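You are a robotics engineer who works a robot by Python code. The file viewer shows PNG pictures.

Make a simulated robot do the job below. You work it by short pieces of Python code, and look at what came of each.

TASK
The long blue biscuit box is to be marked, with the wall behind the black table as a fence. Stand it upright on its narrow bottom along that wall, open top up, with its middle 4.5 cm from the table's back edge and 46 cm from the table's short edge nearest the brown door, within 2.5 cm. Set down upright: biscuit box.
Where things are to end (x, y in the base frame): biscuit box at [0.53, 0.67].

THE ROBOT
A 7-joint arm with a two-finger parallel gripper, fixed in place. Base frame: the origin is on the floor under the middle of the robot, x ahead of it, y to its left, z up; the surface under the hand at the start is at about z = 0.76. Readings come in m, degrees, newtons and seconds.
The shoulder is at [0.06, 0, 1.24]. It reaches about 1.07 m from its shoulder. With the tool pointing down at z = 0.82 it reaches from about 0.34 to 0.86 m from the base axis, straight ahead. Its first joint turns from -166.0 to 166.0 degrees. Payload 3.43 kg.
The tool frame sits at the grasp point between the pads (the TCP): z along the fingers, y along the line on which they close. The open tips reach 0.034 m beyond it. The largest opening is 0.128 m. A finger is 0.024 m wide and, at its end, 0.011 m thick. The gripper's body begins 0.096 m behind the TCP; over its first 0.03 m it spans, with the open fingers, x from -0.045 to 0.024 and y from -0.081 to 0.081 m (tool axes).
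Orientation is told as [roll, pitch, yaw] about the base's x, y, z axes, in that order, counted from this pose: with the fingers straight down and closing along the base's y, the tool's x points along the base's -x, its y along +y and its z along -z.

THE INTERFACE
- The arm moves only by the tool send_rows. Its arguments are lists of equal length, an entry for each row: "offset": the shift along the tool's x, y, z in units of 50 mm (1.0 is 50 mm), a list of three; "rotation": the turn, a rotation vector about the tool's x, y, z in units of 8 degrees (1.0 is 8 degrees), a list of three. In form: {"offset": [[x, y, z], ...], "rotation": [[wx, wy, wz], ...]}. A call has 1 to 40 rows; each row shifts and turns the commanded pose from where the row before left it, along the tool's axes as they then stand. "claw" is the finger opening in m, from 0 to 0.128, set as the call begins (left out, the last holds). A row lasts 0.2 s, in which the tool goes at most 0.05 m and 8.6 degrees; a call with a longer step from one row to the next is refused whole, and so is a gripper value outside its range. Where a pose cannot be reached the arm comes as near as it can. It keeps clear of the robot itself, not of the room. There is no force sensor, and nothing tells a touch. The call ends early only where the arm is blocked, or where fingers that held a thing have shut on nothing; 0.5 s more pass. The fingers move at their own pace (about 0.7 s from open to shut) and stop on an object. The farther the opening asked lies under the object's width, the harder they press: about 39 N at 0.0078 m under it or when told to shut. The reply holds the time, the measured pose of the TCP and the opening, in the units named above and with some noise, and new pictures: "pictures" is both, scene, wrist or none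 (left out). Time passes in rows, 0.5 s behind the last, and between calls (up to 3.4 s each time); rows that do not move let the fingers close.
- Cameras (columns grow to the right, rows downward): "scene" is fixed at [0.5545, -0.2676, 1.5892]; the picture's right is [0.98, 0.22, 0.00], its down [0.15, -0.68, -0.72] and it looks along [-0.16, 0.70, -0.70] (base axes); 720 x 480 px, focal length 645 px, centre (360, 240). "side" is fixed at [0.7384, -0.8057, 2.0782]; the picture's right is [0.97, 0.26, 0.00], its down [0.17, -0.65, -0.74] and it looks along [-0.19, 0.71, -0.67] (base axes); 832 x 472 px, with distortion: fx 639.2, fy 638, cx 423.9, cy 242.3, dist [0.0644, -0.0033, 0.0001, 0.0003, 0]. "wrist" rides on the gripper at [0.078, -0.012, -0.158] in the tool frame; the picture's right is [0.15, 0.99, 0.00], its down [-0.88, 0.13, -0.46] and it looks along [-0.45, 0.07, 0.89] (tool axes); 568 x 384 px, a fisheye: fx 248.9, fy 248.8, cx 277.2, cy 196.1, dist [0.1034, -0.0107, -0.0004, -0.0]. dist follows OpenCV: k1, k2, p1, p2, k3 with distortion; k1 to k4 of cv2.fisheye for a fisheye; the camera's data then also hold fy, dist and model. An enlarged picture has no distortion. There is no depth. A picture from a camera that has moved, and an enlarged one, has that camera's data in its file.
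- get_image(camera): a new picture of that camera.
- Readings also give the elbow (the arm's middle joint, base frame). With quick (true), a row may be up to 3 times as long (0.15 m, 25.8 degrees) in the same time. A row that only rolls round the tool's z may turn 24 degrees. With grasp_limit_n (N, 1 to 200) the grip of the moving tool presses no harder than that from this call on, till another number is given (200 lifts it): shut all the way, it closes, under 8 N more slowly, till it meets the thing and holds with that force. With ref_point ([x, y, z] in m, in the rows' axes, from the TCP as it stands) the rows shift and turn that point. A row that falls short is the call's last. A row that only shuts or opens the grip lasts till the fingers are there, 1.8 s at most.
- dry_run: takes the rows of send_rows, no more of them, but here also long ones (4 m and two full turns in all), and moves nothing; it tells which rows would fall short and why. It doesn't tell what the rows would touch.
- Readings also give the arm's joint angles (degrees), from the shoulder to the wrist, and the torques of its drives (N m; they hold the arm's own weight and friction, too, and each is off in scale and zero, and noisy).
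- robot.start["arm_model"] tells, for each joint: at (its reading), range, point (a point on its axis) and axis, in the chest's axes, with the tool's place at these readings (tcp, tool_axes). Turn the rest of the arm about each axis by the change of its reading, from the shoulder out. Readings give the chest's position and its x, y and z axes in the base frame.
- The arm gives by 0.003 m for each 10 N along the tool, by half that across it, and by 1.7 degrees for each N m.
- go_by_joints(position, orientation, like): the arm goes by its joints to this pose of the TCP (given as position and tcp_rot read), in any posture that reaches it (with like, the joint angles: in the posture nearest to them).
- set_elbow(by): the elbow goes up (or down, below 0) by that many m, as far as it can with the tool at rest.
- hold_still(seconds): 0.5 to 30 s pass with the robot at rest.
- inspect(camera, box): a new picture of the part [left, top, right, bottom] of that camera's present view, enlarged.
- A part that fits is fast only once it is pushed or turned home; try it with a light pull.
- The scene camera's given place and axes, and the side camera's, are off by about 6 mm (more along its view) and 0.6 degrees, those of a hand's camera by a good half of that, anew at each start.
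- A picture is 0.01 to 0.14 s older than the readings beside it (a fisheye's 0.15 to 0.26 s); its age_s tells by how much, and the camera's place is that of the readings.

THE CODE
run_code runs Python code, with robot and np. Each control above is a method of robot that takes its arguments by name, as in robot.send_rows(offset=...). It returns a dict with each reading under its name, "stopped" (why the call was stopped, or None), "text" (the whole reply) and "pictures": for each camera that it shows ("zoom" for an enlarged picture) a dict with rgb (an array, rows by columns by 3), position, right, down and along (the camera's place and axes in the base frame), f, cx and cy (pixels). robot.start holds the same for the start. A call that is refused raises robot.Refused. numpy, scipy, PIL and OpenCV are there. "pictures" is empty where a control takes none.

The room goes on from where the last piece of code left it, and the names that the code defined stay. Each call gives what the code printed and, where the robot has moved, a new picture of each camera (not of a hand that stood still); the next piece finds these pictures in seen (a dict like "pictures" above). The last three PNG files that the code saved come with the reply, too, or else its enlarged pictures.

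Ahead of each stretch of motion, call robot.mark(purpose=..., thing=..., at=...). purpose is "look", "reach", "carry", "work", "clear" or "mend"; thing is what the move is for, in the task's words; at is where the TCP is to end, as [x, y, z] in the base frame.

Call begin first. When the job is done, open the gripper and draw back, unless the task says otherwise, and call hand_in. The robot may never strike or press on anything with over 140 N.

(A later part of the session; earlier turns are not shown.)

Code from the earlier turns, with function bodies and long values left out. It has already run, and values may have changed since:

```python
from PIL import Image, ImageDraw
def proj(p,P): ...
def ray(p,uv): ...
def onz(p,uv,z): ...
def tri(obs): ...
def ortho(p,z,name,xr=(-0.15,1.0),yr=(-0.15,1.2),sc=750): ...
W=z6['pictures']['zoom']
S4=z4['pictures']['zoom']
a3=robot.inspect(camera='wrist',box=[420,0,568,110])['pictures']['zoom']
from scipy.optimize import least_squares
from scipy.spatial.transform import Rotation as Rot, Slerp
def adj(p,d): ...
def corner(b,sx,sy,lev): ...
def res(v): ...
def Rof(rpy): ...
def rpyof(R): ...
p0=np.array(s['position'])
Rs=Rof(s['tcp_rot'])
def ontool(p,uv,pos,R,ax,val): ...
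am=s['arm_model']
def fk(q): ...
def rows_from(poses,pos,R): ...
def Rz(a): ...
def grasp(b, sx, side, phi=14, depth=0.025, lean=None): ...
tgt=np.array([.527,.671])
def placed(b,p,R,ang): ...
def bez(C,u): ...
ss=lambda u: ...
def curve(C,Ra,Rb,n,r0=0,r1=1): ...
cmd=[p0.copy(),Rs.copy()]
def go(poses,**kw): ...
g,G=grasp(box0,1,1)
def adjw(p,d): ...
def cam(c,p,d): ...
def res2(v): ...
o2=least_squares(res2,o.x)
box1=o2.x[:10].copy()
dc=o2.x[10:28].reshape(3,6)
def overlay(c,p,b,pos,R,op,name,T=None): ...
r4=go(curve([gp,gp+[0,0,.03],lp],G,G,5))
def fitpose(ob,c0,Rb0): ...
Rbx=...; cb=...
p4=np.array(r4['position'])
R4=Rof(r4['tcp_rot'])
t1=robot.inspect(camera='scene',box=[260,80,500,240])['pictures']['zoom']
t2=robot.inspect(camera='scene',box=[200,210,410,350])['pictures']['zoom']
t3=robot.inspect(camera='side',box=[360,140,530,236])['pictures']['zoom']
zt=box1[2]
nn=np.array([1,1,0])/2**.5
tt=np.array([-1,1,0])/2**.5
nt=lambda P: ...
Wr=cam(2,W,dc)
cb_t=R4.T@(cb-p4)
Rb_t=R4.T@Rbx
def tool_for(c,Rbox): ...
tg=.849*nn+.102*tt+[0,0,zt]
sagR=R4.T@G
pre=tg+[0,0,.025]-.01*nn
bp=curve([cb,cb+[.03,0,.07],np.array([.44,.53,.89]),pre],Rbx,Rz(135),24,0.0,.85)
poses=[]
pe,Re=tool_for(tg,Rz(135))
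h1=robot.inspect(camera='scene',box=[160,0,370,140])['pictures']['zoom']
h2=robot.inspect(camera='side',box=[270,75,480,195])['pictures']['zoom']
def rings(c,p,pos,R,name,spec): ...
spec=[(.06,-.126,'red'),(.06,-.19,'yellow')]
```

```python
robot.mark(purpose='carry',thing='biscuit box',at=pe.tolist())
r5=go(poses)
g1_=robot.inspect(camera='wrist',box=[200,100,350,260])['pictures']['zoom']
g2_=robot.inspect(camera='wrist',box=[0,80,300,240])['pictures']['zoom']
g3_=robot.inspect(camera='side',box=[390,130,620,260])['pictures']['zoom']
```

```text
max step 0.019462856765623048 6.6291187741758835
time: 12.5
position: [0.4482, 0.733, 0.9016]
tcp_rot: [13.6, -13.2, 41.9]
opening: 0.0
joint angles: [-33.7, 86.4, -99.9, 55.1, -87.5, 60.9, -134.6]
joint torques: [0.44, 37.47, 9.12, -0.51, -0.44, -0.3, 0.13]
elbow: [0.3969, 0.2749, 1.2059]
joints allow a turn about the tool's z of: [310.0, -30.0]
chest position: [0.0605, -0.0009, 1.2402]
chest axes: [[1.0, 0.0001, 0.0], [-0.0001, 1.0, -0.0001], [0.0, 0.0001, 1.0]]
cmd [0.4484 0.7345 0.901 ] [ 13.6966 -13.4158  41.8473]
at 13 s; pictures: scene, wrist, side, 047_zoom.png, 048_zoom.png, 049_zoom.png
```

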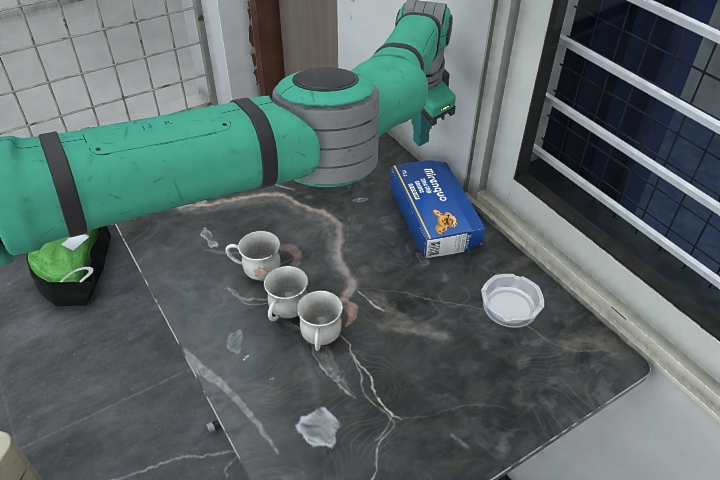

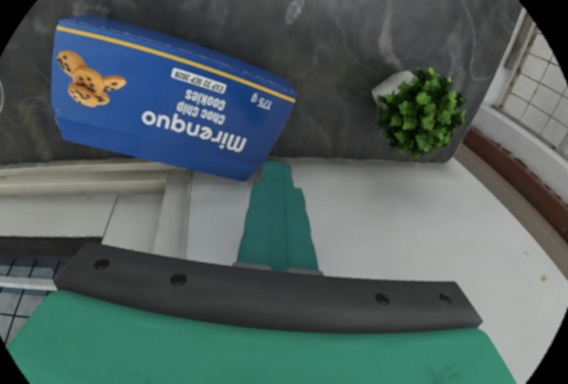

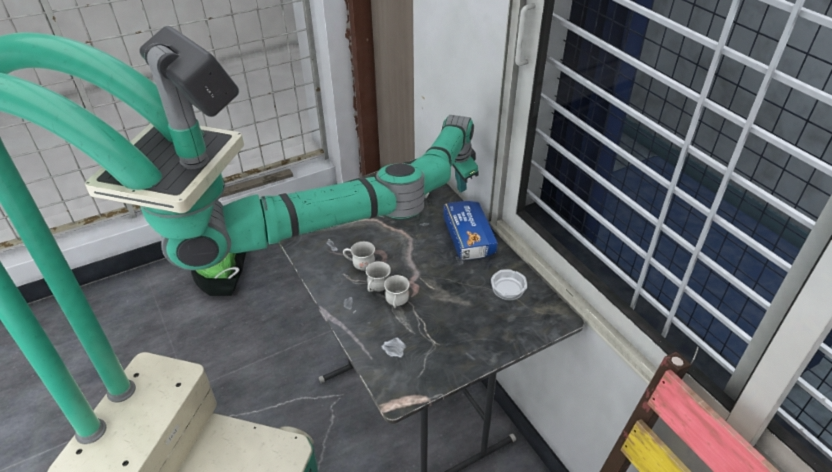

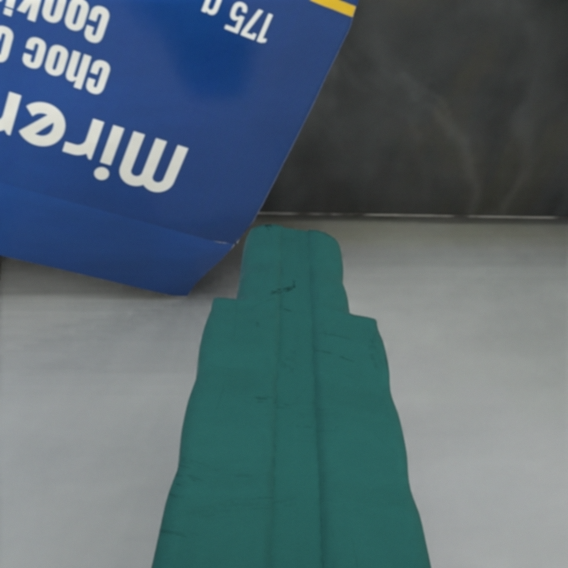

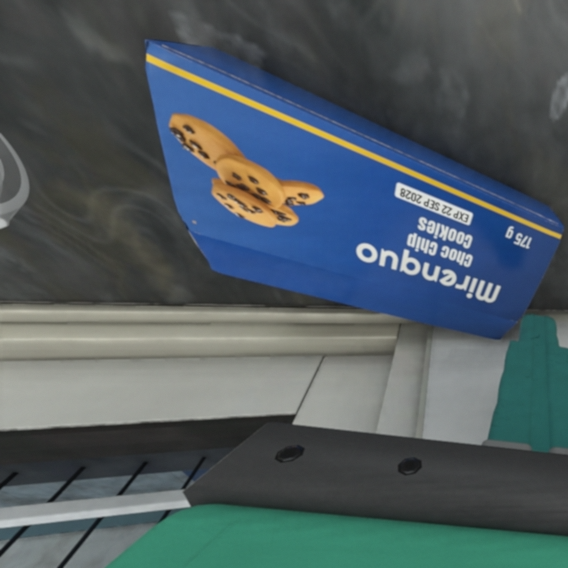

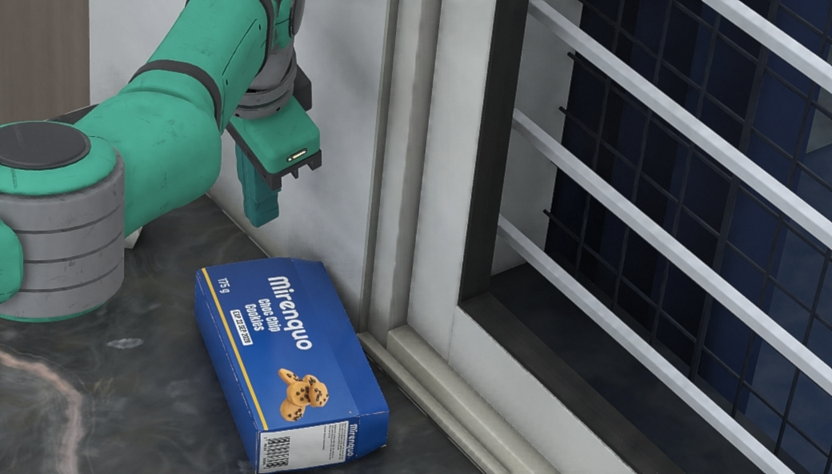

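```python
k1=robot.inspect(camera='scene',box=[350,150,530,270])['pictures']['zoom']
k2=robot.inspect(camera='wrist',box=[40,0,310,200])['pictures']['zoom']
k3=robot.inspect(camera='side',box=[400,190,541,270])['pictures']['zoom']
p5=np.array(r5['position']);R5=Rof(r5['tcp_rot'])
```

```text
at 13 s; pictures: 051_zoom.png, 052_zoom.png, 053_zoom.png
```

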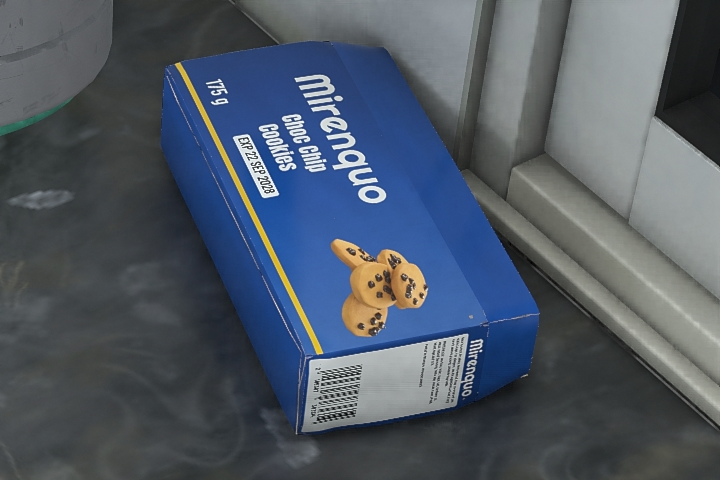

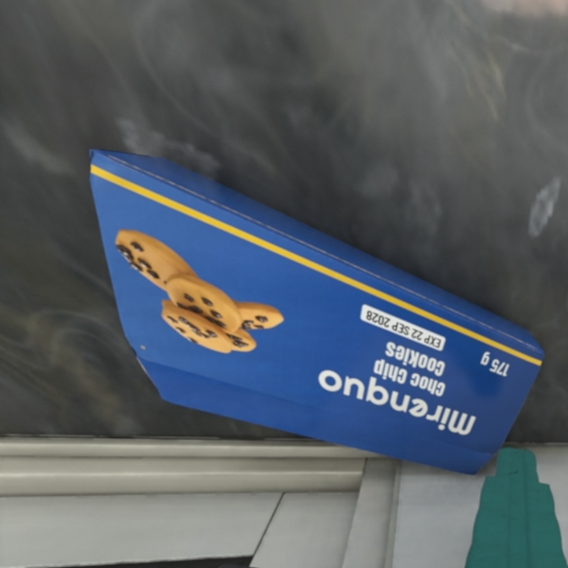

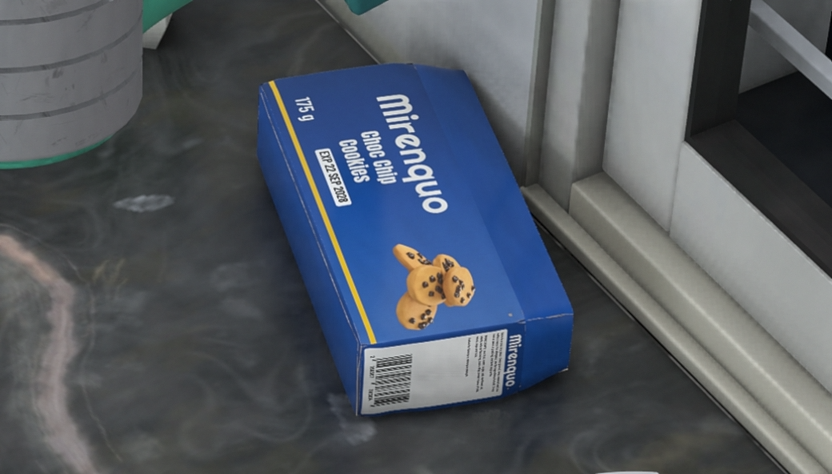

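```python
obL=[(0,k1,(1,1,0),(165,66)),(0,k1,(1,1,1),(331,42)),(0,k1,(1,1,2),(383,47)),(0,k1,(-1,1,0),(303,357)),(0,k1,(-1,1,1),(487,323)),(0,k1,(-1,1,2),(539,314)),(0,k1,(-1,-1,0),(298,434)),(0,k1,(-1,-1,2),(529,375)),(0,k1,(-1,-1,1),(478,400)),
(2,k2,(-1,1,0),(90,150)),(2,k2,(-1,1,1),(135,355)),(2,k2,(-1,1,2),(163,401)),(2,k2,(1,1,0),(544,354)),(2,k2,(1,1,1),(496,454)),(2,k2,(1,1,2),(475,474)),
(1,k3,(1,1,0),(260,84)),(1,k3,(1,1,2),(464,71)),(1,k3,(-1,1,0),(361,346)),(1,k3,(-1,1,2),(573,314)),(1,k3,(-1,-1,0),(357,416)),(1,k3,(-1,-1,2),(568,369))]
RL0=Rz(118)@Rot.from_euler('x',90,degrees=True).as_matrix()
cL,RL=fitpose(obL,np.array([.44,.61,.787]),RL0)
print(RL)
# joint refit of everything, with the lying pose free
def res3(v):
    r=list(res2(v[:34]));d=v[10:28].reshape(3,6);b=np.r_[0,0,0,0,v[4:10]];R=RL@Rot.from_rotvec(v[37:40]).as_matrix()
    for c,p,k,uv in obL:r+=list((proj(cam(c,p,d),v[34:37]+R@corner(b,*k))-uv)/2)
    for c,p,uv in[(0,k1,(41,199)),(1,k3,(144,203)),(2,k2,(544,207)),(2,a3,(164,553))]:r+=list((proj(cam(c,p,d),np.r_[v[40:42],v[2]])-uv)/2)
    return np.array(r)
o3=least_squares(res3,np.r_[o2.x,cL,0,0,0,.34,.68]);v=o3.x
print(v[:10],v[10:28].reshape(3,6),v[34:],np.sqrt(np.mean(o3.fun**2)));print(np.sqrt(np.diag(np.linalg.inv(o3.jac.T@o3.jac)))[[2,5,7,34,35,36]])
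cL2=v[34:37];RL2=RL@Rot.from_rotvec(v[37:40]).as_matrix();print(Rot.from_matrix(RL2).as_euler('xyz',degrees=True))
bl2=np.r_[0,0,0,0,v[4:10]]
for k in[(1,1,2),(-1,1,2),(1,1,0),(-1,1,0),(-1,-1,0),(-1,-1,1)]:
    P=cL2+RL2@corner(bl2,*k);print(k,P,nt(P))
print('window sash',[ (lambda X:(X[0],nt(X[0]),X[1]))(tri([(cam(0,k1,dc),a),(cam(2,k2,dc),w),(cam(1,k3,dc),b)])) for a,w,b in[((654,117),(251,561),(684,141))]])
```

```text
box [0.443  0.6339 0.7898] [ 90.6791  -0.1379 117.5664] [ 1.4  0.2 -2.8 -0.3  3.3  0.2  4.  -1.4  0.6  0.7  2.4 -4.  -0.2 -1.4
 -0.7 -0.8 -4.6  0.6  1.7 -6.8  1.7 -6.3  2.5 -4.3  3.4 -2.2  0.9 -2.4
  1.  -0.4  1.8  0.5  3.  -0.7  3.8  0.3  4.9 -2.2  3.  -0.2  2.9  0.9]
[[-0.4628  0.0116  0.8864]
 [ 0.8865  0.0034  0.4628]
 [ 0.0024  0.9999 -0.0119]]
[0.1027 0.603  0.762  0.7783 0.2096 0.0479 0.084  0.1119 0.1974 0.0395] [[-0.0005  0.0034 -0.0038  0.0004 -0.0018 -0.002 ]
 [ 0.0021 -0.0022  0.0032 -0.001   0.0016 -0.0027]
 [ 0.0027 -0.002   0.0031 -0.0009 -0.0048  0.0017]] [ 0.4429  0.6346  0.789  -0.0066 -0.0025 -0.0002  0.3442  0.6761] 0.6418008469878299
[0.0016 0.0006 0.0005 0.0009 0.0011 0.0017]
[ 90.3025  -0.1269 117.4249]
(1, 1, 2) [0.4969 0.7738 0.8084] [0.8985 0.1958]
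(-1, 1, 2) [0.5878 0.5986 0.8079] [0.8389 0.0076]
(1, 1, 0) [0.3948 0.7276 0.8132] [0.7937 0.2354]
(-1, 1, 0) [0.4913 0.5416 0.8127] [0.7304 0.0355]
(-1, -1, 0) [0.491  0.5416 0.7648] [0.7302 0.0357]
(-1, -1, 1) [0.5656 0.5803 0.7644] [0.8103 0.0103]
window sash [(array([0.625 , 0.6823, 0.8613]), array([0.9244, 0.0405]), [array([ 1.7, -5.1]), array([-1. , -6.5]), array([ 2.9, -2.6])])]
at 13 s; pictures: none, as the robot has not moved
```

```python
dc=v[10:28].reshape(3,6).copy();bl=bl2.copy();zt=.7625
yawL=117.45;lx=Rz(yawL)[:,0];hx=Rz(yawL-90)[:,0];UP=np.array([0,0,1.])
G2=np.c_[lx,hx,-UP];print(np.linalg.det(G2),rpyof(G2))
g2=np.r_[.443,.6343,0]+hx*(.056-.002)-lx*.025;g2[2]=.829
hov=g2+[0,0,.045]-hx*.002
def handpts(op):
    P=[[x,y,z] for x in(-.045,.024) for y in(-.075,.075) for z in(-.096,-.126)]
    P+=[[x,sg*(op/2+.021),z] for x in(-.016,.016) for sg in(1,-1) for z in(-.012,-.11)]
    P+=[[x,sg*(op/2+.011),.034] for x in(-.012,.012) for sg in(1,-1)]
    P+=[[.105,y,z] for y in(-.035,.015) for z in(-.145,-.2)]
    return np.array(P)
def clear(poses,op):
    for p,R in poses:
        H=p+handpts(op)@R.T;print(p,np.round(rpyof(R),1),'wall %.3f table %.4f'%(.894-(H@nn).max(),H[:,2].min()-zt))
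posesA=curve([cmd[0],cmd[0]-nn*.06+[0,0,.01],hov-nn*.02+[0,0,.04],hov],cmd[1],G2,20)
clear(posesA+[(g2,G2)],.128)
P_0=np.r_[.443,.6343,zt+.001]
def tilt_pose(th,yaw,P,g=None,G_=None):
    g=g2 if g is None else g;G_=G2 if G_ is None else G_
    Q=Rz(yaw-yawL)@Rot.from_rotvec(-lx*np.radians(th)).as_matrix()
    return P+Q@(g-P_0),Q@G_,Q
P_1=.851*nn+.102*tt+[0,0,zt+.001]
posesB=[]
for i in range(1,21):
    u=i/20;P=P_0+(P_1-P_0)*ss((u-.25)/.75)+UP*.006*np.sin(np.pi*u)**.7
    p,R,Q=tilt_pose(69*ss(u/.85),yawL+(135-yawL)*ss((u-.1)/.7),P);posesB.append((p,R))
    print('box wall %.3f'%(.894-max((P+Q@(cL2+RL2@corner(bl,a,b,l)-P_0))@nn for a in(1,-1) for b in(1,-1) for l in(0,1,2))),end=' ');clear([(p,R)],.112)
print(robot.dry_run(**rows_from(posesA[1::2]+[(g2,G2)]+posesB+[(posesB[-1][0]-nn*.04,posesB[-1][1])],*cmd))['text'])
```

```text
1.0 [  0.     0.   -62.55]
[0.4477 0.7337 0.9011] [ 13.7 -13.3  41.1] wall 0.037 table 0.0864
[0.4457 0.7314 0.9017] [ 13.8 -12.8  38.9] wall 0.037 table 0.0869
[0.4428 0.7276 0.9025] [ 13.8 -12.1  35.5] wall 0.038 table 0.0877
[0.4397 0.7221 0.9035] [ 13.7 -11.1  30.9] wall 0.038 table 0.0888
[0.4372 0.7148 0.9047] [ 13.6 -10.   25.5] wall 0.039 table 0.0902
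[0.4362 0.7061 0.9059] [13.3 -8.7 19.3] wall 0.038 table 0.0918
[0.4372 0.6964 0.9068] [12.8 -7.3 12.4] wall 0.037 table 0.0934
[0.4402 0.6865 0.9073] [12.1 -5.9  5.1] wall 0.035 table 0.0949
[0.4449 0.6766 0.9073] [11.2 -4.6 -2.5] wall 0.032 table 0.0960
[0.4509 0.6673 0.9066] [ 10.1  -3.4 -10.2] wall 0.028 table 0.0969
[0.4578 0.6588 0.9053] [  8.9  -2.3 -18. ] wall 0.024 table 0.0972
[0.4653 0.6511 0.9032] [  7.5  -1.4 -25.7] wall 0.021 table 0.0969
[0.473  0.6447 0.9003] [  6.1  -0.7 -33. ] wall 0.019 table 0.0959
[0.4804 0.6396 0.8966] [  4.7  -0.3 -39.9] wall 0.017 table 0.0940
[0.4872 0.6362 0.892 ] [  3.4  -0.  -46.2] wall 0.015 table 0.0911
[0.4928 0.6345 0.8869] [  2.3   0.1 -51.6] wall 0.011 table 0.0874
[0.4967 0.6343 0.8819] [  1.3   0.1 -56.2] wall 0.008 table 0.0836
[0.4991 0.635  0.8777] [  0.6   0.1 -59.6] wall 0.006 table 0.0804
[0.5003 0.6358 0.875 ] [  0.2   0.  -61.8] wall 0.005 table 0.0783
[0.5007 0.6361 0.874 ] [ -0.    0.  -62.6] wall 0.004 table 0.0775
[0.5024 0.637  0.829 ] [  0.    0.  -62.6] wall 0.002 table 0.0325
box wall -0.004 [0.5017 0.6366 0.8313] [  0.7   0.  -62.6] wall 0.011 table 0.0340
box wall -0.004 [0.4997 0.6356 0.8341] [  2.6   0.  -62.6] wall 0.014 table 0.0345
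box wall -0.003 [0.4964 0.6341 0.8375] [  5.7   0.  -62.3] wall 0.018 table 0.0345
box wall -0.001 [0.492  0.6324 0.8413] [  9.7   0.  -61.6] wall 0.023 table 0.0340
box wall 0.003 [0.4867 0.6303 0.8451] [ 14.4   0.  -60.5] wall 0.030 table 0.0330
box wall 0.007 [0.4816 0.6281 0.8486] [ 19.7   0.  -59.1] wall 0.034 table 0.0314
box wall 0.010 [0.478  0.6262 0.8514] [ 25.5   0.  -57.4] wall 0.037 table 0.0294
box wall 0.014 [0.4759 0.6245 0.8533] [ 31.5   0.  -55.6] wall 0.040 table 0.0269
box wall 0.017 [0.4753 0.6228 0.8543] [ 37.5   0.  -53.8] wall 0.043 table 0.0240
box wall 0.020 [0.4762 0.6212 0.8542] [ 43.5   0.  -51.9] wall 0.045 table 0.0209
box wall 0.023 [0.4785 0.6198 0.8531] [ 49.3   0.  -50.1] wall 0.047 table 0.0176
box wall 0.026 [0.482  0.6187 0.8513] [ 54.6   0.  -48.5] wall 0.049 table 0.0144
box wall 0.027 [0.4866 0.6181 0.8489] [ 59.3   0.  -47.1] wall 0.049 table 0.0114
box wall 0.027 [0.4919 0.6182 0.8463] [ 63.3   0.  -46. ] wall 0.048 table 0.0087
box wall 0.026 [0.4975 0.6189 0.8439] [ 66.4   0.  -45.3] wall 0.047 table 0.0064
box wall 0.022 [0.5032 0.6203 0.842 ] [ 68.3   0.  -45. ] wall 0.043 table 0.0047
box wall 0.017 [0.5087 0.6225 0.8408] [ 69.   0. -45.] wall 0.038 table 0.0036
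box wall 0.012 [0.5135 0.6247 0.84  ] [ 69.   0. -45.] wall 0.033 table 0.0028
box wall 0.009 [0.5166 0.6261 0.839 ] [ 69.   0. -45.] wall 0.030 table 0.0018
box wall 0.008 [0.5177 0.6266 0.8374] [ 69.   0. -45.] wall 0.029 table 0.0002
would fall short: row 25, 26, 27, 28, 29, 30, 31, 32 (row 25: joint 3, 5 at its end (1 is at the shoulder); short by 0.003 m and 2.0 degrees; another posture of the arm reaches the last pose)
at 13 s; pictures: scene, wrist, side
```

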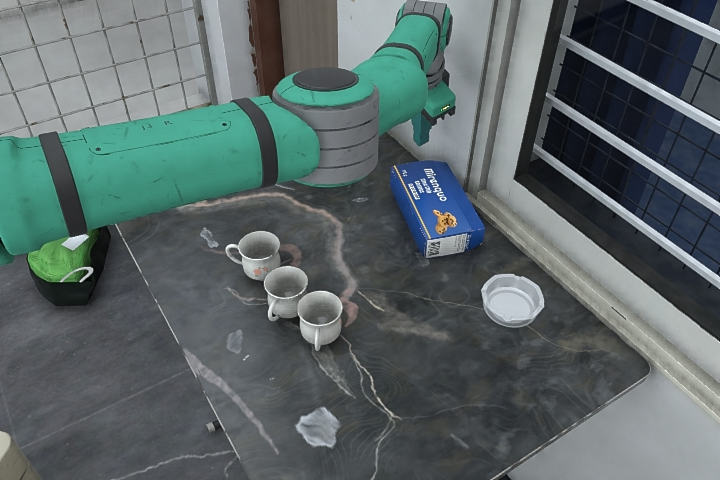

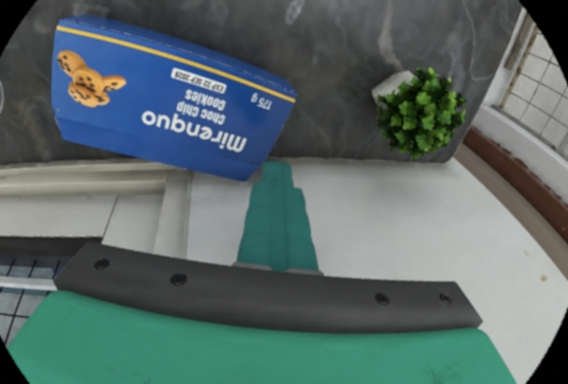

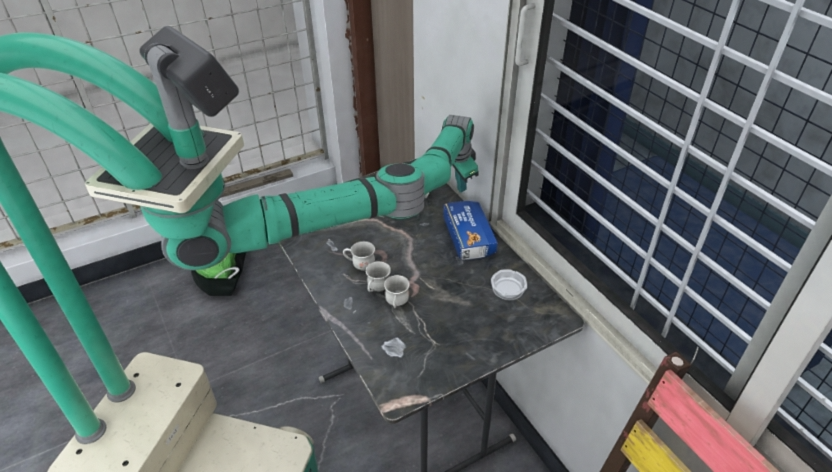

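```python
rng=np.array(am['range'])
def ik(p,R,q0,ez=None,w=1e-4,lim=True):
    q0=np.array(q0,float)
    def f(q):
        a,Q,pts=fk(q);r=np.r_[(a-p),Rot.from_matrix(Q@R.T).as_rotvec()*.3,(q-q0)*w*.1]
        return r if ez is None else np.r_[r,(pts[3][2]-ez)*.3]
    o=least_squares(f,np.clip(q0,rng[:,0]+.1,rng[:,1]-.1) if lim else q0,bounds=(rng[:,0],rng[:,1]) if lim else(-np.inf,np.inf));return o.x,np.linalg.norm(o.fun[:6])
q5=np.array(r5['joint angles'])
for ez in(1.3,1.25,1.2,1.15,1.1,1.05,1.0):
    q,er=ik(g2,G2,q5+[0,0,0,0,0,0,100],ez,lim=False);print('grasp',ez,np.round(q),round(er,4),fk(q)[2][3])
for ez in(1.25,1.2,1.15,1.1,1.05,1.0,.95):
    q,er=ik(*posesB[-1],[-20,70,-130,80,-180,60,-30],ez,lim=False);print('end',ez,np.round(q),round(er,4),fk(q)[2][3],fk(q)[2][5])
```

```text
grasp 1.3 [ -55.  100. -180.   46.   -0.   53.  -62.] 0.0047 [0.3086 0.3565 1.276 ]
grasp 1.25 [ -45.   96. -150.   43.  -36.   59.  -49.] 0.0 [0.3544 0.3217 1.2499]
grasp 1.2 [ -37.   87. -116.   43.  -72.   70.  -40.] 0.0 [0.3856 0.2876 1.2   ]
grasp 1.15 [-35.  78. -92.  43. -97.  80. -39.] 0.0 [0.3876 0.2736 1.15  ]
grasp 1.1 [ -36.   69.  -66.   43. -122.   90.  -42.] 0.0 [0.3695 0.2736 1.1001]
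grasp 1.05 [ -48.   59.  -21.   43. -161.  100.  -55.] 0.0001 [0.313  0.3002 1.0503]
grasp 1.0 [ -55.   56.   -0.   47. -180.  102.  -62.] 0.0058 [0.2794 0.3144 1.0326]
end 1.25 [ -33.   96. -148.   92. -175.   63.   55.] 0.0 [0.4137 0.2553 1.25  ] [0.3521 0.4609 0.9273]
end 1.2 [ -24.   88. -135.   92. -180.   64.   40.] 0.0 [0.4449 0.2017 1.2   ] [0.3521 0.4609 0.9273]
end 1.15 [ -18.   81. -125.   92. -184.   63.   29.] 0.0 [0.4555 0.1611 1.15  ] [0.3521 0.4609 0.9273]
end 1.1 [ -13.   74. -116.   92. -187.   62.   18.] 0.0 [0.4528 0.129  1.1   ] [0.3521 0.4609 0.9273]
end 1.05 [ -10.   66. -108.   92. -190.   61.    7.] 0.0 [0.439  0.1038 1.05  ] [0.3521 0.4609 0.9273]
end 1.0 [  -7.   57. -100.   92. -193.   59.   -4.] 0.0 [0.4144 0.0855 1.    ] [0.3521 0.4609 0.9273]
end 0.95 [  -6.   48.  -91.   92. -196.   56.  -16.] 0.0 [0.3774 0.0749 0.95  ] [0.352  0.4609 0.9273]
at 13 s; pictures: none, as the robot has not moved
```

```python
G2=np.c_[-lx,-hx,-UP]
g2=np.r_[.443,.6343,0]+hx*(.056-.002)-lx*.028;g2[2]=.830
hov=g2+[0,0,.05]-hx*.008
qc,er=ik(hov,G2,[-36,88,-105,50,97,-75,-39],1.2);print(np.round(qc),er)
def flip_path(n,ezm=1.22,mid=(.36,.55,1.02)):
    out=[];q=q5.copy();qs=[]
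    dR0=fk(q5)[1].T@cmd[1]
    for i in range(1,n+1):
        u=i/n;sx=.45*u+.55*ss(u) if False else ss(u)
        w=q5[4:]+(qc[4:]-q5[4:])*sx;P=bez([cmd[0],mid,hov],sx);ez=1.206+(ezm-1.206)*4*sx*(1-sx)-.006*sx
        def f(a):
            p,Q,pts=fk(np.r_[a,w]);return np.r_[p-P,(pts[3][2]-ez)*.3]
        a=least_squares(f,q[:4]).x;q=np.r_[a,w];qs.append(q)
        out.append((P,fk(q)[1]@Rot.from_rotvec(Rot.from_matrix(dR0).as_rotvec()*(1-sx)).as_matrix()))
    out[-1]=(hov,G2);return out,qs
posesA,qs=flip_path(32)
for (p,R),q in list(zip(posesA,qs))[1::2]:print(np.round(q),end=' ');clear([(p,R)],.128)
def roll(n,g=None,G_=None,P1=None,th=69):
    out=[];P1=P_1 if P1 is None else P1
    for i in range(1,n+1):
        u=i/n;P=P_0+(P1-P_0)*ss((u-.25)/.75)+UP*.006*max(np.sin(np.pi*u),0)**.7
        out.append(tilt_pose(th*ss(u/.85),yawL+(135-yawL)*ss((u-.1)/.7),P,g,G_)[:2])
    return out
posesB=roll(20)
rw=rows_from(posesA,*cmd);print(np.linalg.norm(rw['rotation'],axis=1).max()*8)
print(robot.dry_run(**rw)['text'])
print(robot.dry_run(**rows_from(posesA+[(g2,G2)]+posesB[4::5]+[(posesB[-1][0]-nn*.04,posesB[-1][1])],*cmd))['text'])
```

```text
[ -32.   86. -100.   51.   93.  -79.  -35.] 4.975270518704771e-07
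[ -32.   86. -100.   57.  -85.   59. -133.] [0.4465 0.7304 0.9036] [ 16.4 -12.5  40. ] wall 0.039 table 0.0860
[ -28.   87. -101.   62.  -80.   55. -130.] [0.4412 0.7191 0.9107] [24.  -9.1 34.5] wall 0.043 table 0.0855
[ -22.   87. -102.   68.  -71.   48. -125.] [0.434  0.7027 0.9207] [33.5 -2.1 26.3] wall 0.049 table 0.0881
[ -16.   88. -105.   74.  -59.   39. -119.] [0.4263 0.6833 0.9318] [42.2  9.6 16.3] wall 0.057 table 0.0928
[ -11.   88. -108.   81.  -46.   28. -111.] [0.4195 0.6632 0.9422] [47.7 26.   4.3] wall 0.060 table 0.1040
[  -6.   89. -112.   89.  -30.   17. -103.] [0.415  0.6443 0.9504] [ 46.1  45.4 -12.8] wall 0.064 table 0.1248
[  -2.   89. -114.   97.  -14.    4.  -94.] [0.4137 0.6283 0.9549] [ 25.2  62.7 -47.8] wall 0.075 table 0.1530
[  -0.   89. -114.  104.    3.   -9.  -85.] [0.4163 0.6163 0.9552] [ -22.5   63.2 -109.3] wall 0.086 table 0.1549
[  -0.   89. -112.  108.   20.  -22.  -75.] [0.4228 0.6089 0.951 ] [ -43.6   47.1 -145.5] wall 0.107 table 0.1278
[  -2.   88. -108.  108.   36.  -35.  -66.] [0.4327 0.6062 0.9427] [ -45.2   29.2 -164.7] wall 0.124 table 0.1069
[  -6.   87. -104.  103.   51.  -47.  -58.] [0.4454 0.6075 0.931 ] [-39.3  14.  179.5] wall 0.088 table 0.0940
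[ -11.   87. -101.   94.   65.  -57.  -50.] [0.4595 0.6119 0.9174] [-29.3   3.2 163.5] wall 0.059 table 0.0880
[-17.  86. -99.  82.  76. -66. -44.] [0.4734 0.618  0.9036] [-17.8  -2.4 146.9] wall 0.040 table 0.0854
[-24.  86. -98.  68.  85. -73. -39.] [0.4854 0.6242 0.8916] [ -7.7  -3.2 131.9] wall 0.026 table 0.0847
[-29.  86. -99.  56.  91. -78. -36.] [0.4937 0.6289 0.8831] [ -1.7  -1.3 121.3] wall 0.014 table 0.0841
[ -32.   86. -100.   51.   93.  -79.  -35.] [0.4967 0.6307 0.88  ] [  0.    0.  117.4] wall 0.011 table 0.0835
14.08008265014301
every row is in reach
every row is in reach
at 13 s; pictures: scene, wrist, side
```

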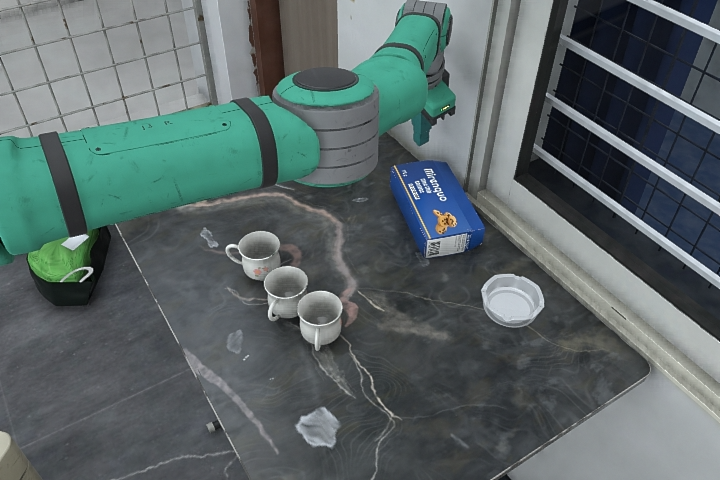

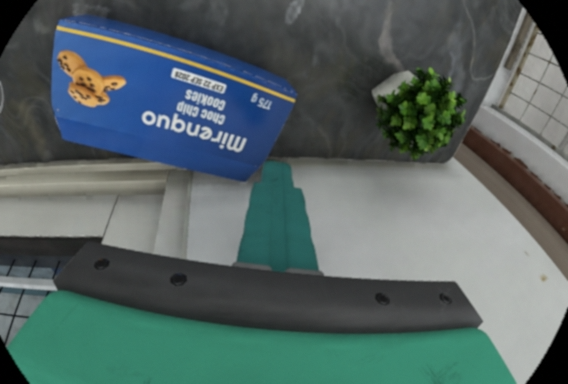

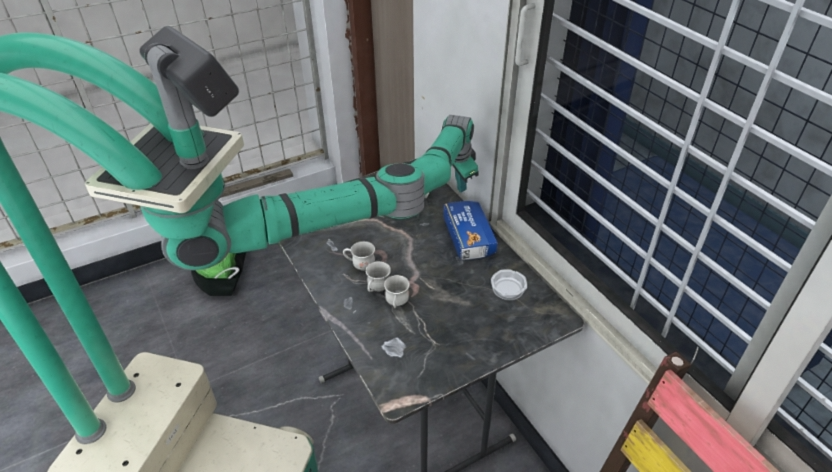

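```python
def flip_dense(m=120,k=.35,ezm=1.22,mid=(.36,.55,1.02)):
    out=[(cmd[0],cmd[1])];q=q5.copy();dR0=fk(q5)[1].T@cmd[1]
    for i in range(1,m+1):
        sx=i/m;s5=(1-k)*sx+k*ss(sx)
        w=q5[4:]+(qc[4:]-q5[4:])*np.array([s5,sx,sx]);P=bez([cmd[0],mid,hov],sx);ez=1.206+(ezm-1.206)*4*sx*(1-sx)-.006*sx
        def f(a):
            p,Q,pts=fk(np.r_[a,w]);return np.r_[p-P,(pts[3][2]-ez)*.3]
        q=np.r_[least_squares(f,q[:4]).x,w]
        out.append((P,fk(q)[1]@Rot.from_rotvec(Rot.from_matrix(dR0).as_rotvec()*(1-sx)).as_matrix()))
    out[-1]=(hov,G2);return out
def retime(D,n,ramp=4):
    Rr=Rot.from_matrix([R for p,R in D]);Pp=np.array([p for p,R in D])
    L=np.r_[0,np.cumsum(np.degrees((Rr[:-1].inv()*Rr[1:]).magnitude()))];print('total turn',L[-1])
    w=np.minimum(1,np.minimum(np.arange(1,n+1),np.arange(n,0,-1))/ramp);c=np.minimum(np.cumsum(w)/w.sum()*L[-1],L[-1])
    sl=Slerp(L,Rr);return [(np.array([np.interp(x,L,Pp[:,j]) for j in range(3)]),sl(x).as_matrix()) for x in c]
posesA=retime(flip_dense(k=0),37)
rw=rows_from(posesA,*cmd);print(np.linalg.norm(rw['rotation'],axis=1).max()*8)
clear(posesA[::3],.128)
print(robot.dry_run(**rows_from(posesA+[(g2,G2),posesB[9],posesB[-1]],*cmd))['text'])
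```

```text
total turn 301.6513134584289
8.871919617245704
[0.447  0.7314 0.903 ] [ 15.6 -12.8  40.5] wall 0.038 table 0.0862
[0.4359 0.7071 0.9181] [31.1 -4.2 28.6] wall 0.047 table 0.0870
[0.4246 0.6786 0.9344] [43.9 13.  13.7] wall 0.058 table 0.0947
[0.4175 0.6556 0.9457] [48.3 33.3 -1.4] wall 0.061 table 0.1109
[0.4141 0.6375 0.9527] [ 41.4  53.1 -23.3] wall 0.067 table 0.1355
[0.4142 0.6236 0.9556] [  9.2  65.7 -68.7] wall 0.078 table 0.1634
[0.4179 0.6135 0.9544] [ -32.4   59.1 -123.7] wall 0.092 table 0.1462
[0.4254 0.6076 0.9489] [ -45.3   41.6 -152.1] wall 0.114 table 0.1207
[0.4371 0.6062 0.9387] [ -43.6   23.2 -170.5] wall 0.111 table 0.1013
[0.4523 0.6094 0.9244] [-34.7   8.1 171.7] wall 0.072 table 0.0903
[0.4696 0.6162 0.9075] [-21.1  -1.4 151.6] wall 0.044 table 0.0860
[0.4876 0.6254 0.8893] [ -6.   -2.9 129.1] wall 0.023 table 0.0846
[0.4967 0.6307 0.88  ] [  0.    0.  117.4] wall 0.011 table 0.0835
every row is in reach
at 13 s; pictures: scene, wrist, side
```

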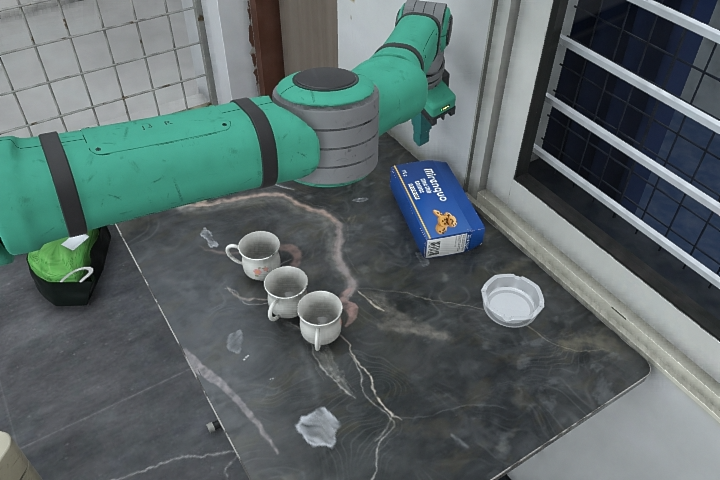

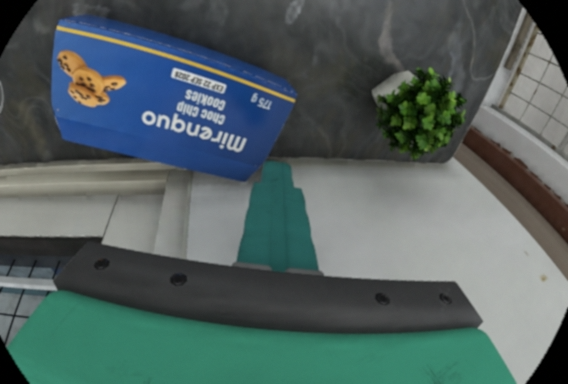

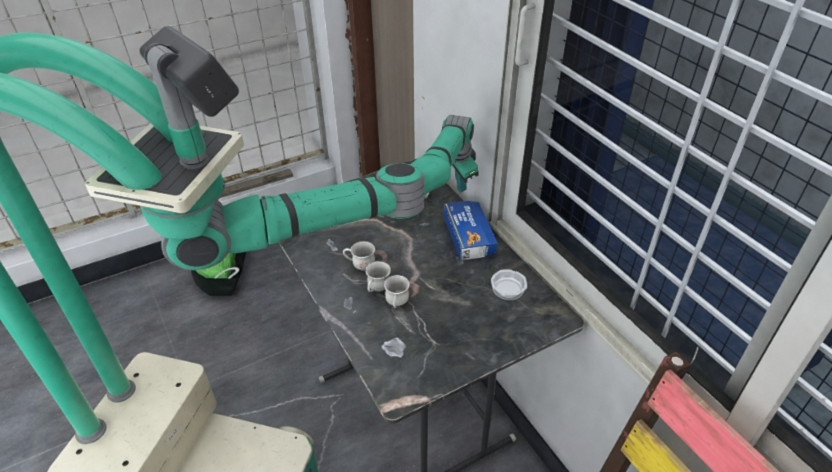

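```python
hov=g2+[0,0,.05]-hx*.015
posesA=retime(flip_dense(k=0.1),40)
d=robot.dry_run(**rows_from(posesA,*cmd));print(d['text'])
if 'every row' in d['text']:
    robot.mark(purpose='mend',thing='biscuit box',at=g2.tolist())
    r6=go(posesA,claw=.128)
    m1=robot.inspect(camera='wrist',box=[150,60,410,300])['pictures']['zoom']
    m2=robot.inspect(camera='scene',box=[350,130,560,270])['pictures']['zoom']
```

```text
total turn 302.4671733755654
every row is in reach
max step 0.012791308787683942 8.174658133771922
time: 20.9
position: [0.4888, 0.6251, 0.8795]
tcp_rot: [0.3, 0.0, 117.4]
opening: 0.1275
joint angles: [-35.2, 65.4, -53.2, 54.2, -131.8, 101.6, 139.3]
joint torques: [-0.42, 36.8, 6.99, 6.49, -0.31, 0.31, 0.16]
elbow: [0.3719, 0.2636, 1.0809]
joints allow a turn about the tool's z of: [40.0, -320.0]
chest position: [0.0604, -0.0009, 1.2402]
chest axes: [[1.0, 0.0001, 0.0001], [-0.0001, 1.0, -0.0001], [-0.0001, 0.0001, 1.0]]
cmd [0.4905 0.6274 0.88  ] [  0.     0.   117.45]
at 21 s; pictures: scene, wrist, side, 063_zoom.png, 064_zoom.png
```

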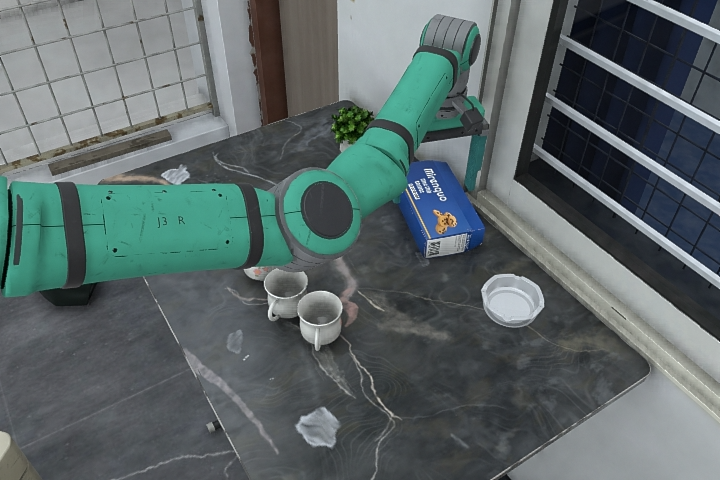

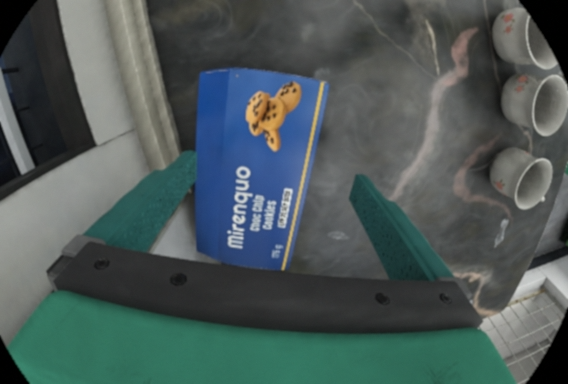

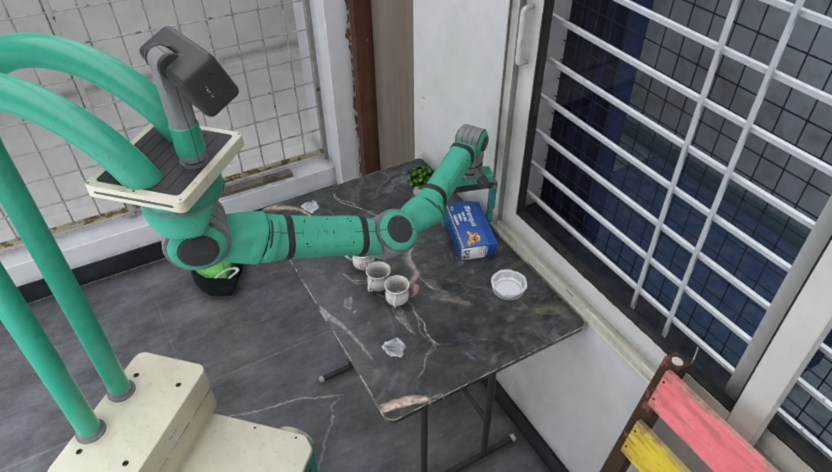

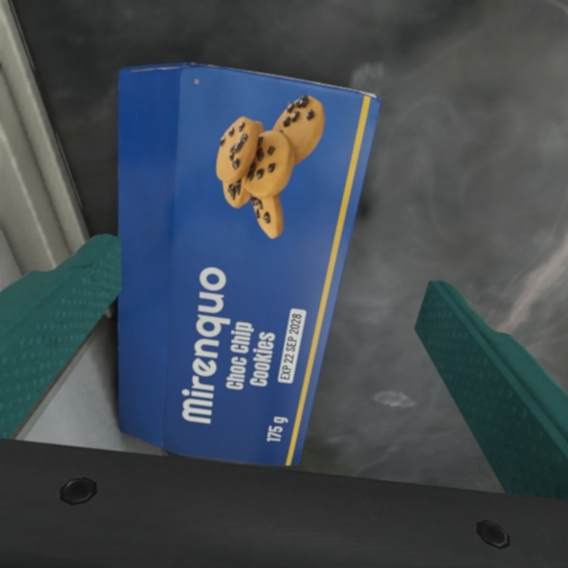

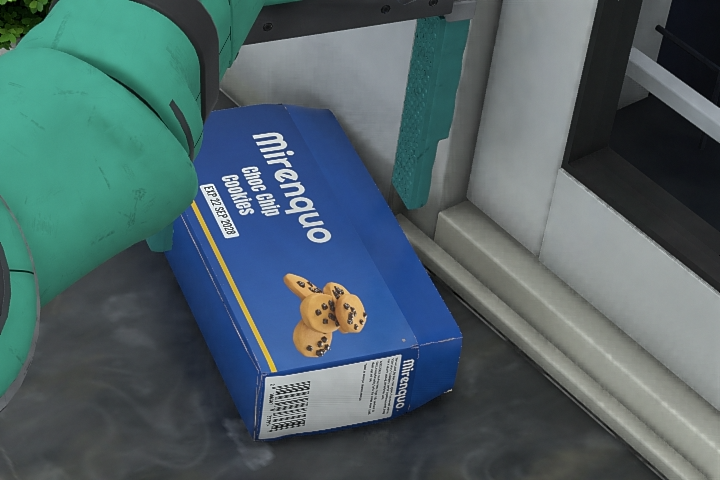

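```python
p6=np.array(r6['position']);R6=Rof(r6['tcp_rot']);q6=np.array(r6['joint angles'])
print(robot.dry_run(**rows_from([(g2,G2)]+posesB+[(posesB[-1][0]-nn*.04,posesB[-1][1])],*cmd))['text'])
# all postures for a pose, by elbow swivel
sh=fk(q6)[2][1]
def family(p,R,N=150):
    sols=[];rs=np.random.RandomState(0)
    for i in range(N):
        q,er=ik(p,R,rs.uniform(rng[:,0],rng[:,1]),w=1e-5)
        if er<1e-3:sols.append(np.r_[q,fk(q)[2][3]])
    return np.array(sols)
F=family(*posesB[-1]);F=F[(F[:,1]>0)]
F=F[np.lexsort((F[:,2],F[:,5]>0))]
for f in F[::2]:print(np.round(f[:7]),f[7:])
```

```text
would fall short: row 13, 14, 15, 16, 17, 18, 19, 20, 21, 22 (row 13: joint 5, 7 at its end (1 is at the shoulder); short by 0.003 m and 4.0 degrees; another posture of the arm reaches the last pose)
[ -32.   95. -147.   92.    4.  -63.   54.] [0.4183 0.249  1.2474]
[ -31.   95. -146.   92.    4.  -63.   53.] [0.4209 0.2453 1.2445]
[ -31.   95. -145.   92.    4.  -63.   52.] [0.423  0.2421 1.2418]
[ -29.   93. -143.   92.    3.  -63.   50.] [0.4287 0.2333 1.2342]
[ -15.   78. -121.   92.   -6.  -63.   23.] [0.4568 0.1419 1.1264]
[ -13.   74. -117.   92.   -7.  -62.   19.] [0.4546 0.1289 1.1052]
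[ -10.   68. -111.   92.  -10.  -61.   10.] [0.4445 0.1066 1.063 ]
[ -6.  46. -89.  92. -16. -56. -19.] [0.3675 0.0711 0.9386]
[ -7.  39. -80.  92. -18. -53. -28.] [0.3326 0.0718 0.907 ]
[-14.  28. -61.  92. -19. -49. -44.] [0.2637 0.0866 0.8642]
[-24.  22. -45.  92. -19. -47. -54.] [0.2223 0.1023 0.8484]
[-32.  20. -34.  92. -19. -45. -59.] [0.2007 0.1123 0.8428]
[-42.  18. -20.  92. -18. -44. -65.] [0.179  0.1237 0.8392]
[-62.  17.   5.  92. -17. -42. -74.] [0.1437 0.1451 0.8375]
[-65.  17.  10.  92. -17. -41. -76.] [0.1371 0.1495 0.8378]
[-80.  19.  29.  92. -15. -40. -84.] [0.1108 0.1687 0.8413]
[-88.  21.  40.  92. -14. -39. -90.] [0.0931 0.1831 0.8459]
[-109.   46.   88.   92.    0.  -35. -140.] [-0.0031  0.3068  0.9372]
[-109.   52.   95.   92.    4.  -35. -152.] [-0.011   0.3333  0.9687]
[-107.   61.  104.   92.   10.  -37. -171.] [-0.0117  0.3711  1.0236]
[-88.  91. 139.  92.  19. -47. 132.] [0.0988 0.4335 1.2187]
[-88.  92. 140.  92.  19. -48. 130.] [0.1052 0.4331 1.2242]
[-85.  94. 143.  92.  19. -49. 126.] [0.1196 0.4317 1.2355]
[-83.  95. 146.  92.  19. -50. 123.] [0.1326 0.4297 1.2448]
[-27.  21. -40.  92. 161.  46. 124.] [0.2132 0.1063 0.8458]
[-42.  18. -20.  92. 162.  44. 115.] [0.1788 0.1238 0.8392]
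[-75.  18.  23.  92. 164.  41.  99.] [0.1201 0.1616 0.8397]
[-75.  18.  23.  92. 164.  40.  99.] [0.1201 0.1617 0.8397]
[-75.  18.  23.  92. 164.  40.  99.] [0.1201 0.1617 0.8397]
[-75.  18.  23.  92. 164.  40.  99.] [0.1201 0.1617 0.8397]
[-75.  18.  23.  92. 164.  40.  99.] [0.1201 0.1617 0.8397]
[-101.   75.  118.   92. -164.   40.  -17.] [0.0155 0.414  1.112 ]
[-101.   75.  118.   92. -164.   40.  -17.] [0.0155 0.414  1.112 ]
[-101.   75.  118.   92. -164.   41.  -17.] [0.0156 0.4141 1.1122]
at 21 s; pictures: scene, wrist, side
```

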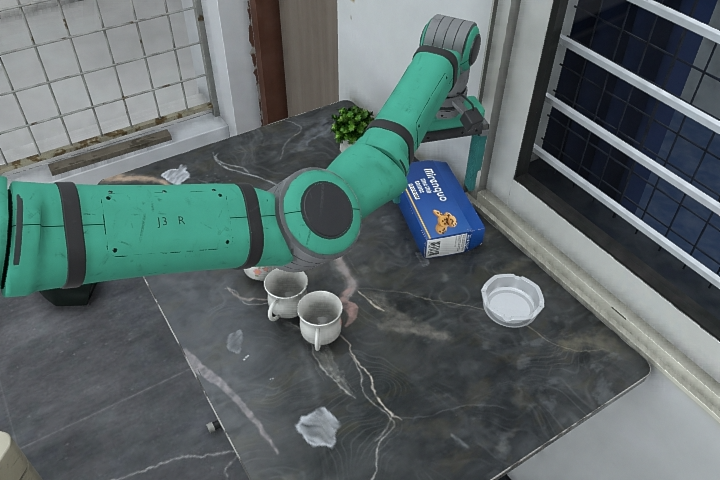

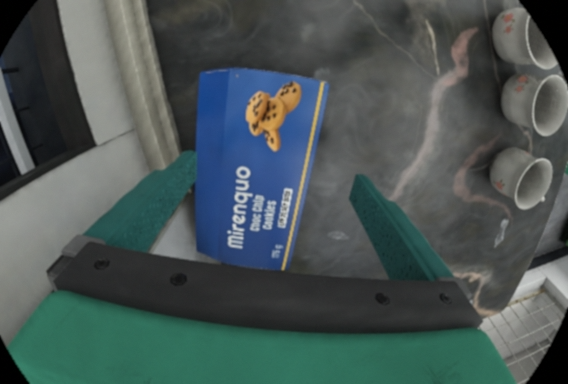

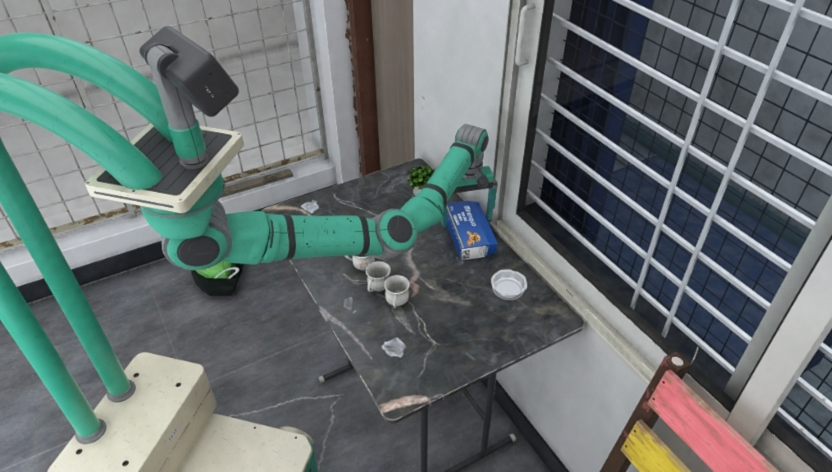

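```python
def post(P,w,ez,q0):
    def f(a):
        p,Q,pts=fk(np.r_[a,w]);return np.r_[p-P,(pts[3][2]-ez)*.3]
    return np.r_[least_squares(f,q0[:4]).x,w]
qM=post(np.array([.39,.56,.97]),[-115,30,135],1.17,q6);qN=post(np.array([.40,.565,.96]),[70,-30,-42],1.2,q6)
pM,RM,ptsM=fk(qM);pN,RN,ptsN=fk(qN)
print(np.round(qM),rpyof(RM),ptsM[3],np.round(qN),rpyof(RN),ptsN[3])
leg1=curve([cmd[0],pM],cmd[1],RM,13);clear(leg1[::2],.128)
rw=rows_from(leg1,*cmd);print(np.linalg.norm(rw['rotation'],axis=1).max()*8,robot.dry_run(**rw)['text'])
clear([fk(qM+(qN-qM)*u)[:2] for u in np.linspace(0,1,9)],.128)
# refine the lying box with the view from above
cL3,RL3=fitpose([(2,m1,(-1,1,2),(119,69)),(2,m1,(-1,1,1),(183,65)),(2,m1,(-1,1,0),(380,98)),(2,m1,(1,1,2),(121,430)),(0,m2,(-1,1,0),(260,375)),(0,m2,(-1,1,2),(462,336)),(0,m2,(-1,-1,0),(256,440)),(0,m2,(1,1,2),(328,109))],cL2,RL2)
overlay(2,m1,bl,p6,R6,.1275,'ov1.png',lambda x:cL2+RL2@x)
```

```text
[   8.   82. -101.  113. -115.   30.  135.] [-50.5245 -23.1067 170.6032] [ 0.4908 -0.0186  1.17  ] [   5.   86. -103.  110.   70.  -30.  -42.] [-44.8742 -24.6764 165.8453] [0.495  0.0015 1.2   ]
[0.4888 0.6263 0.8815] [ -0.6  -0.7 118.1] wall 0.020 table 0.0841
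[0.4769 0.6183 0.8922] [ -5.1  -5.5 123. ] wall 0.035 table 0.0882
[0.4573 0.6052 0.9097] [-13.4 -12.4 131.9] wall 0.061 table 0.0953
[0.4345 0.5898 0.9302] [-24.8 -18.7 143.8] wall 0.087 table 0.1048
[0.4127 0.5752 0.9497] [-37.  -22.3 156.6] wall 0.114 table 0.1157
[0.3964 0.5643 0.9643] [-46.7 -23.2 166.6] wall 0.138 table 0.1254
[0.39 0.56 0.97] [-50.5 -23.1 170.6] wall 0.147 table 0.1297
7.792348599117975 every row is in reach
[0.39 0.56 0.97] [-50.5 -23.1 170.6] wall 0.147 table 0.1297
[0.3438 0.5653 0.9941] [ -55.9  -29.1 -177.5] wall 0.181 table 0.1548
[0.3229 0.5762 1.0306] [ -65.6  -32.7 -168.8] wall 0.191 table 0.1923
[0.3287 0.5909 1.0639] [ -74.9  -33.9 -165.9] wall 0.178 table 0.2269
[0.3545 0.6049 1.0804] [ -79.4  -33.8 -169.6] wall 0.150 table 0.2414
[0.3876 0.6128 1.0733] [ -77.4  -32.8 -178.1] wall 0.119 table 0.2347
[0.4136 0.6098 1.0438] [-69.3 -30.5 172.3] wall 0.100 table 0.2044
[0.4198 0.5935 1.0011] [-57.6 -27.  166. ] wall 0.102 table 0.1605
[0.4   0.565 0.96 ] [-44.9 -24.7 165.8] wall 0.134 table 0.1225
box [0.4442 0.6312 0.7916] [ 90.5928   0.1442 117.3618] [ 0.8  3.   1.8  1.   4.   0.3  2.1  2.7  3.9 -0.2  3.8  0.3  0.2  1.8
  4.5  1.6]
at 21 s; pictures: scene, wrist, side, ov1.png
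```

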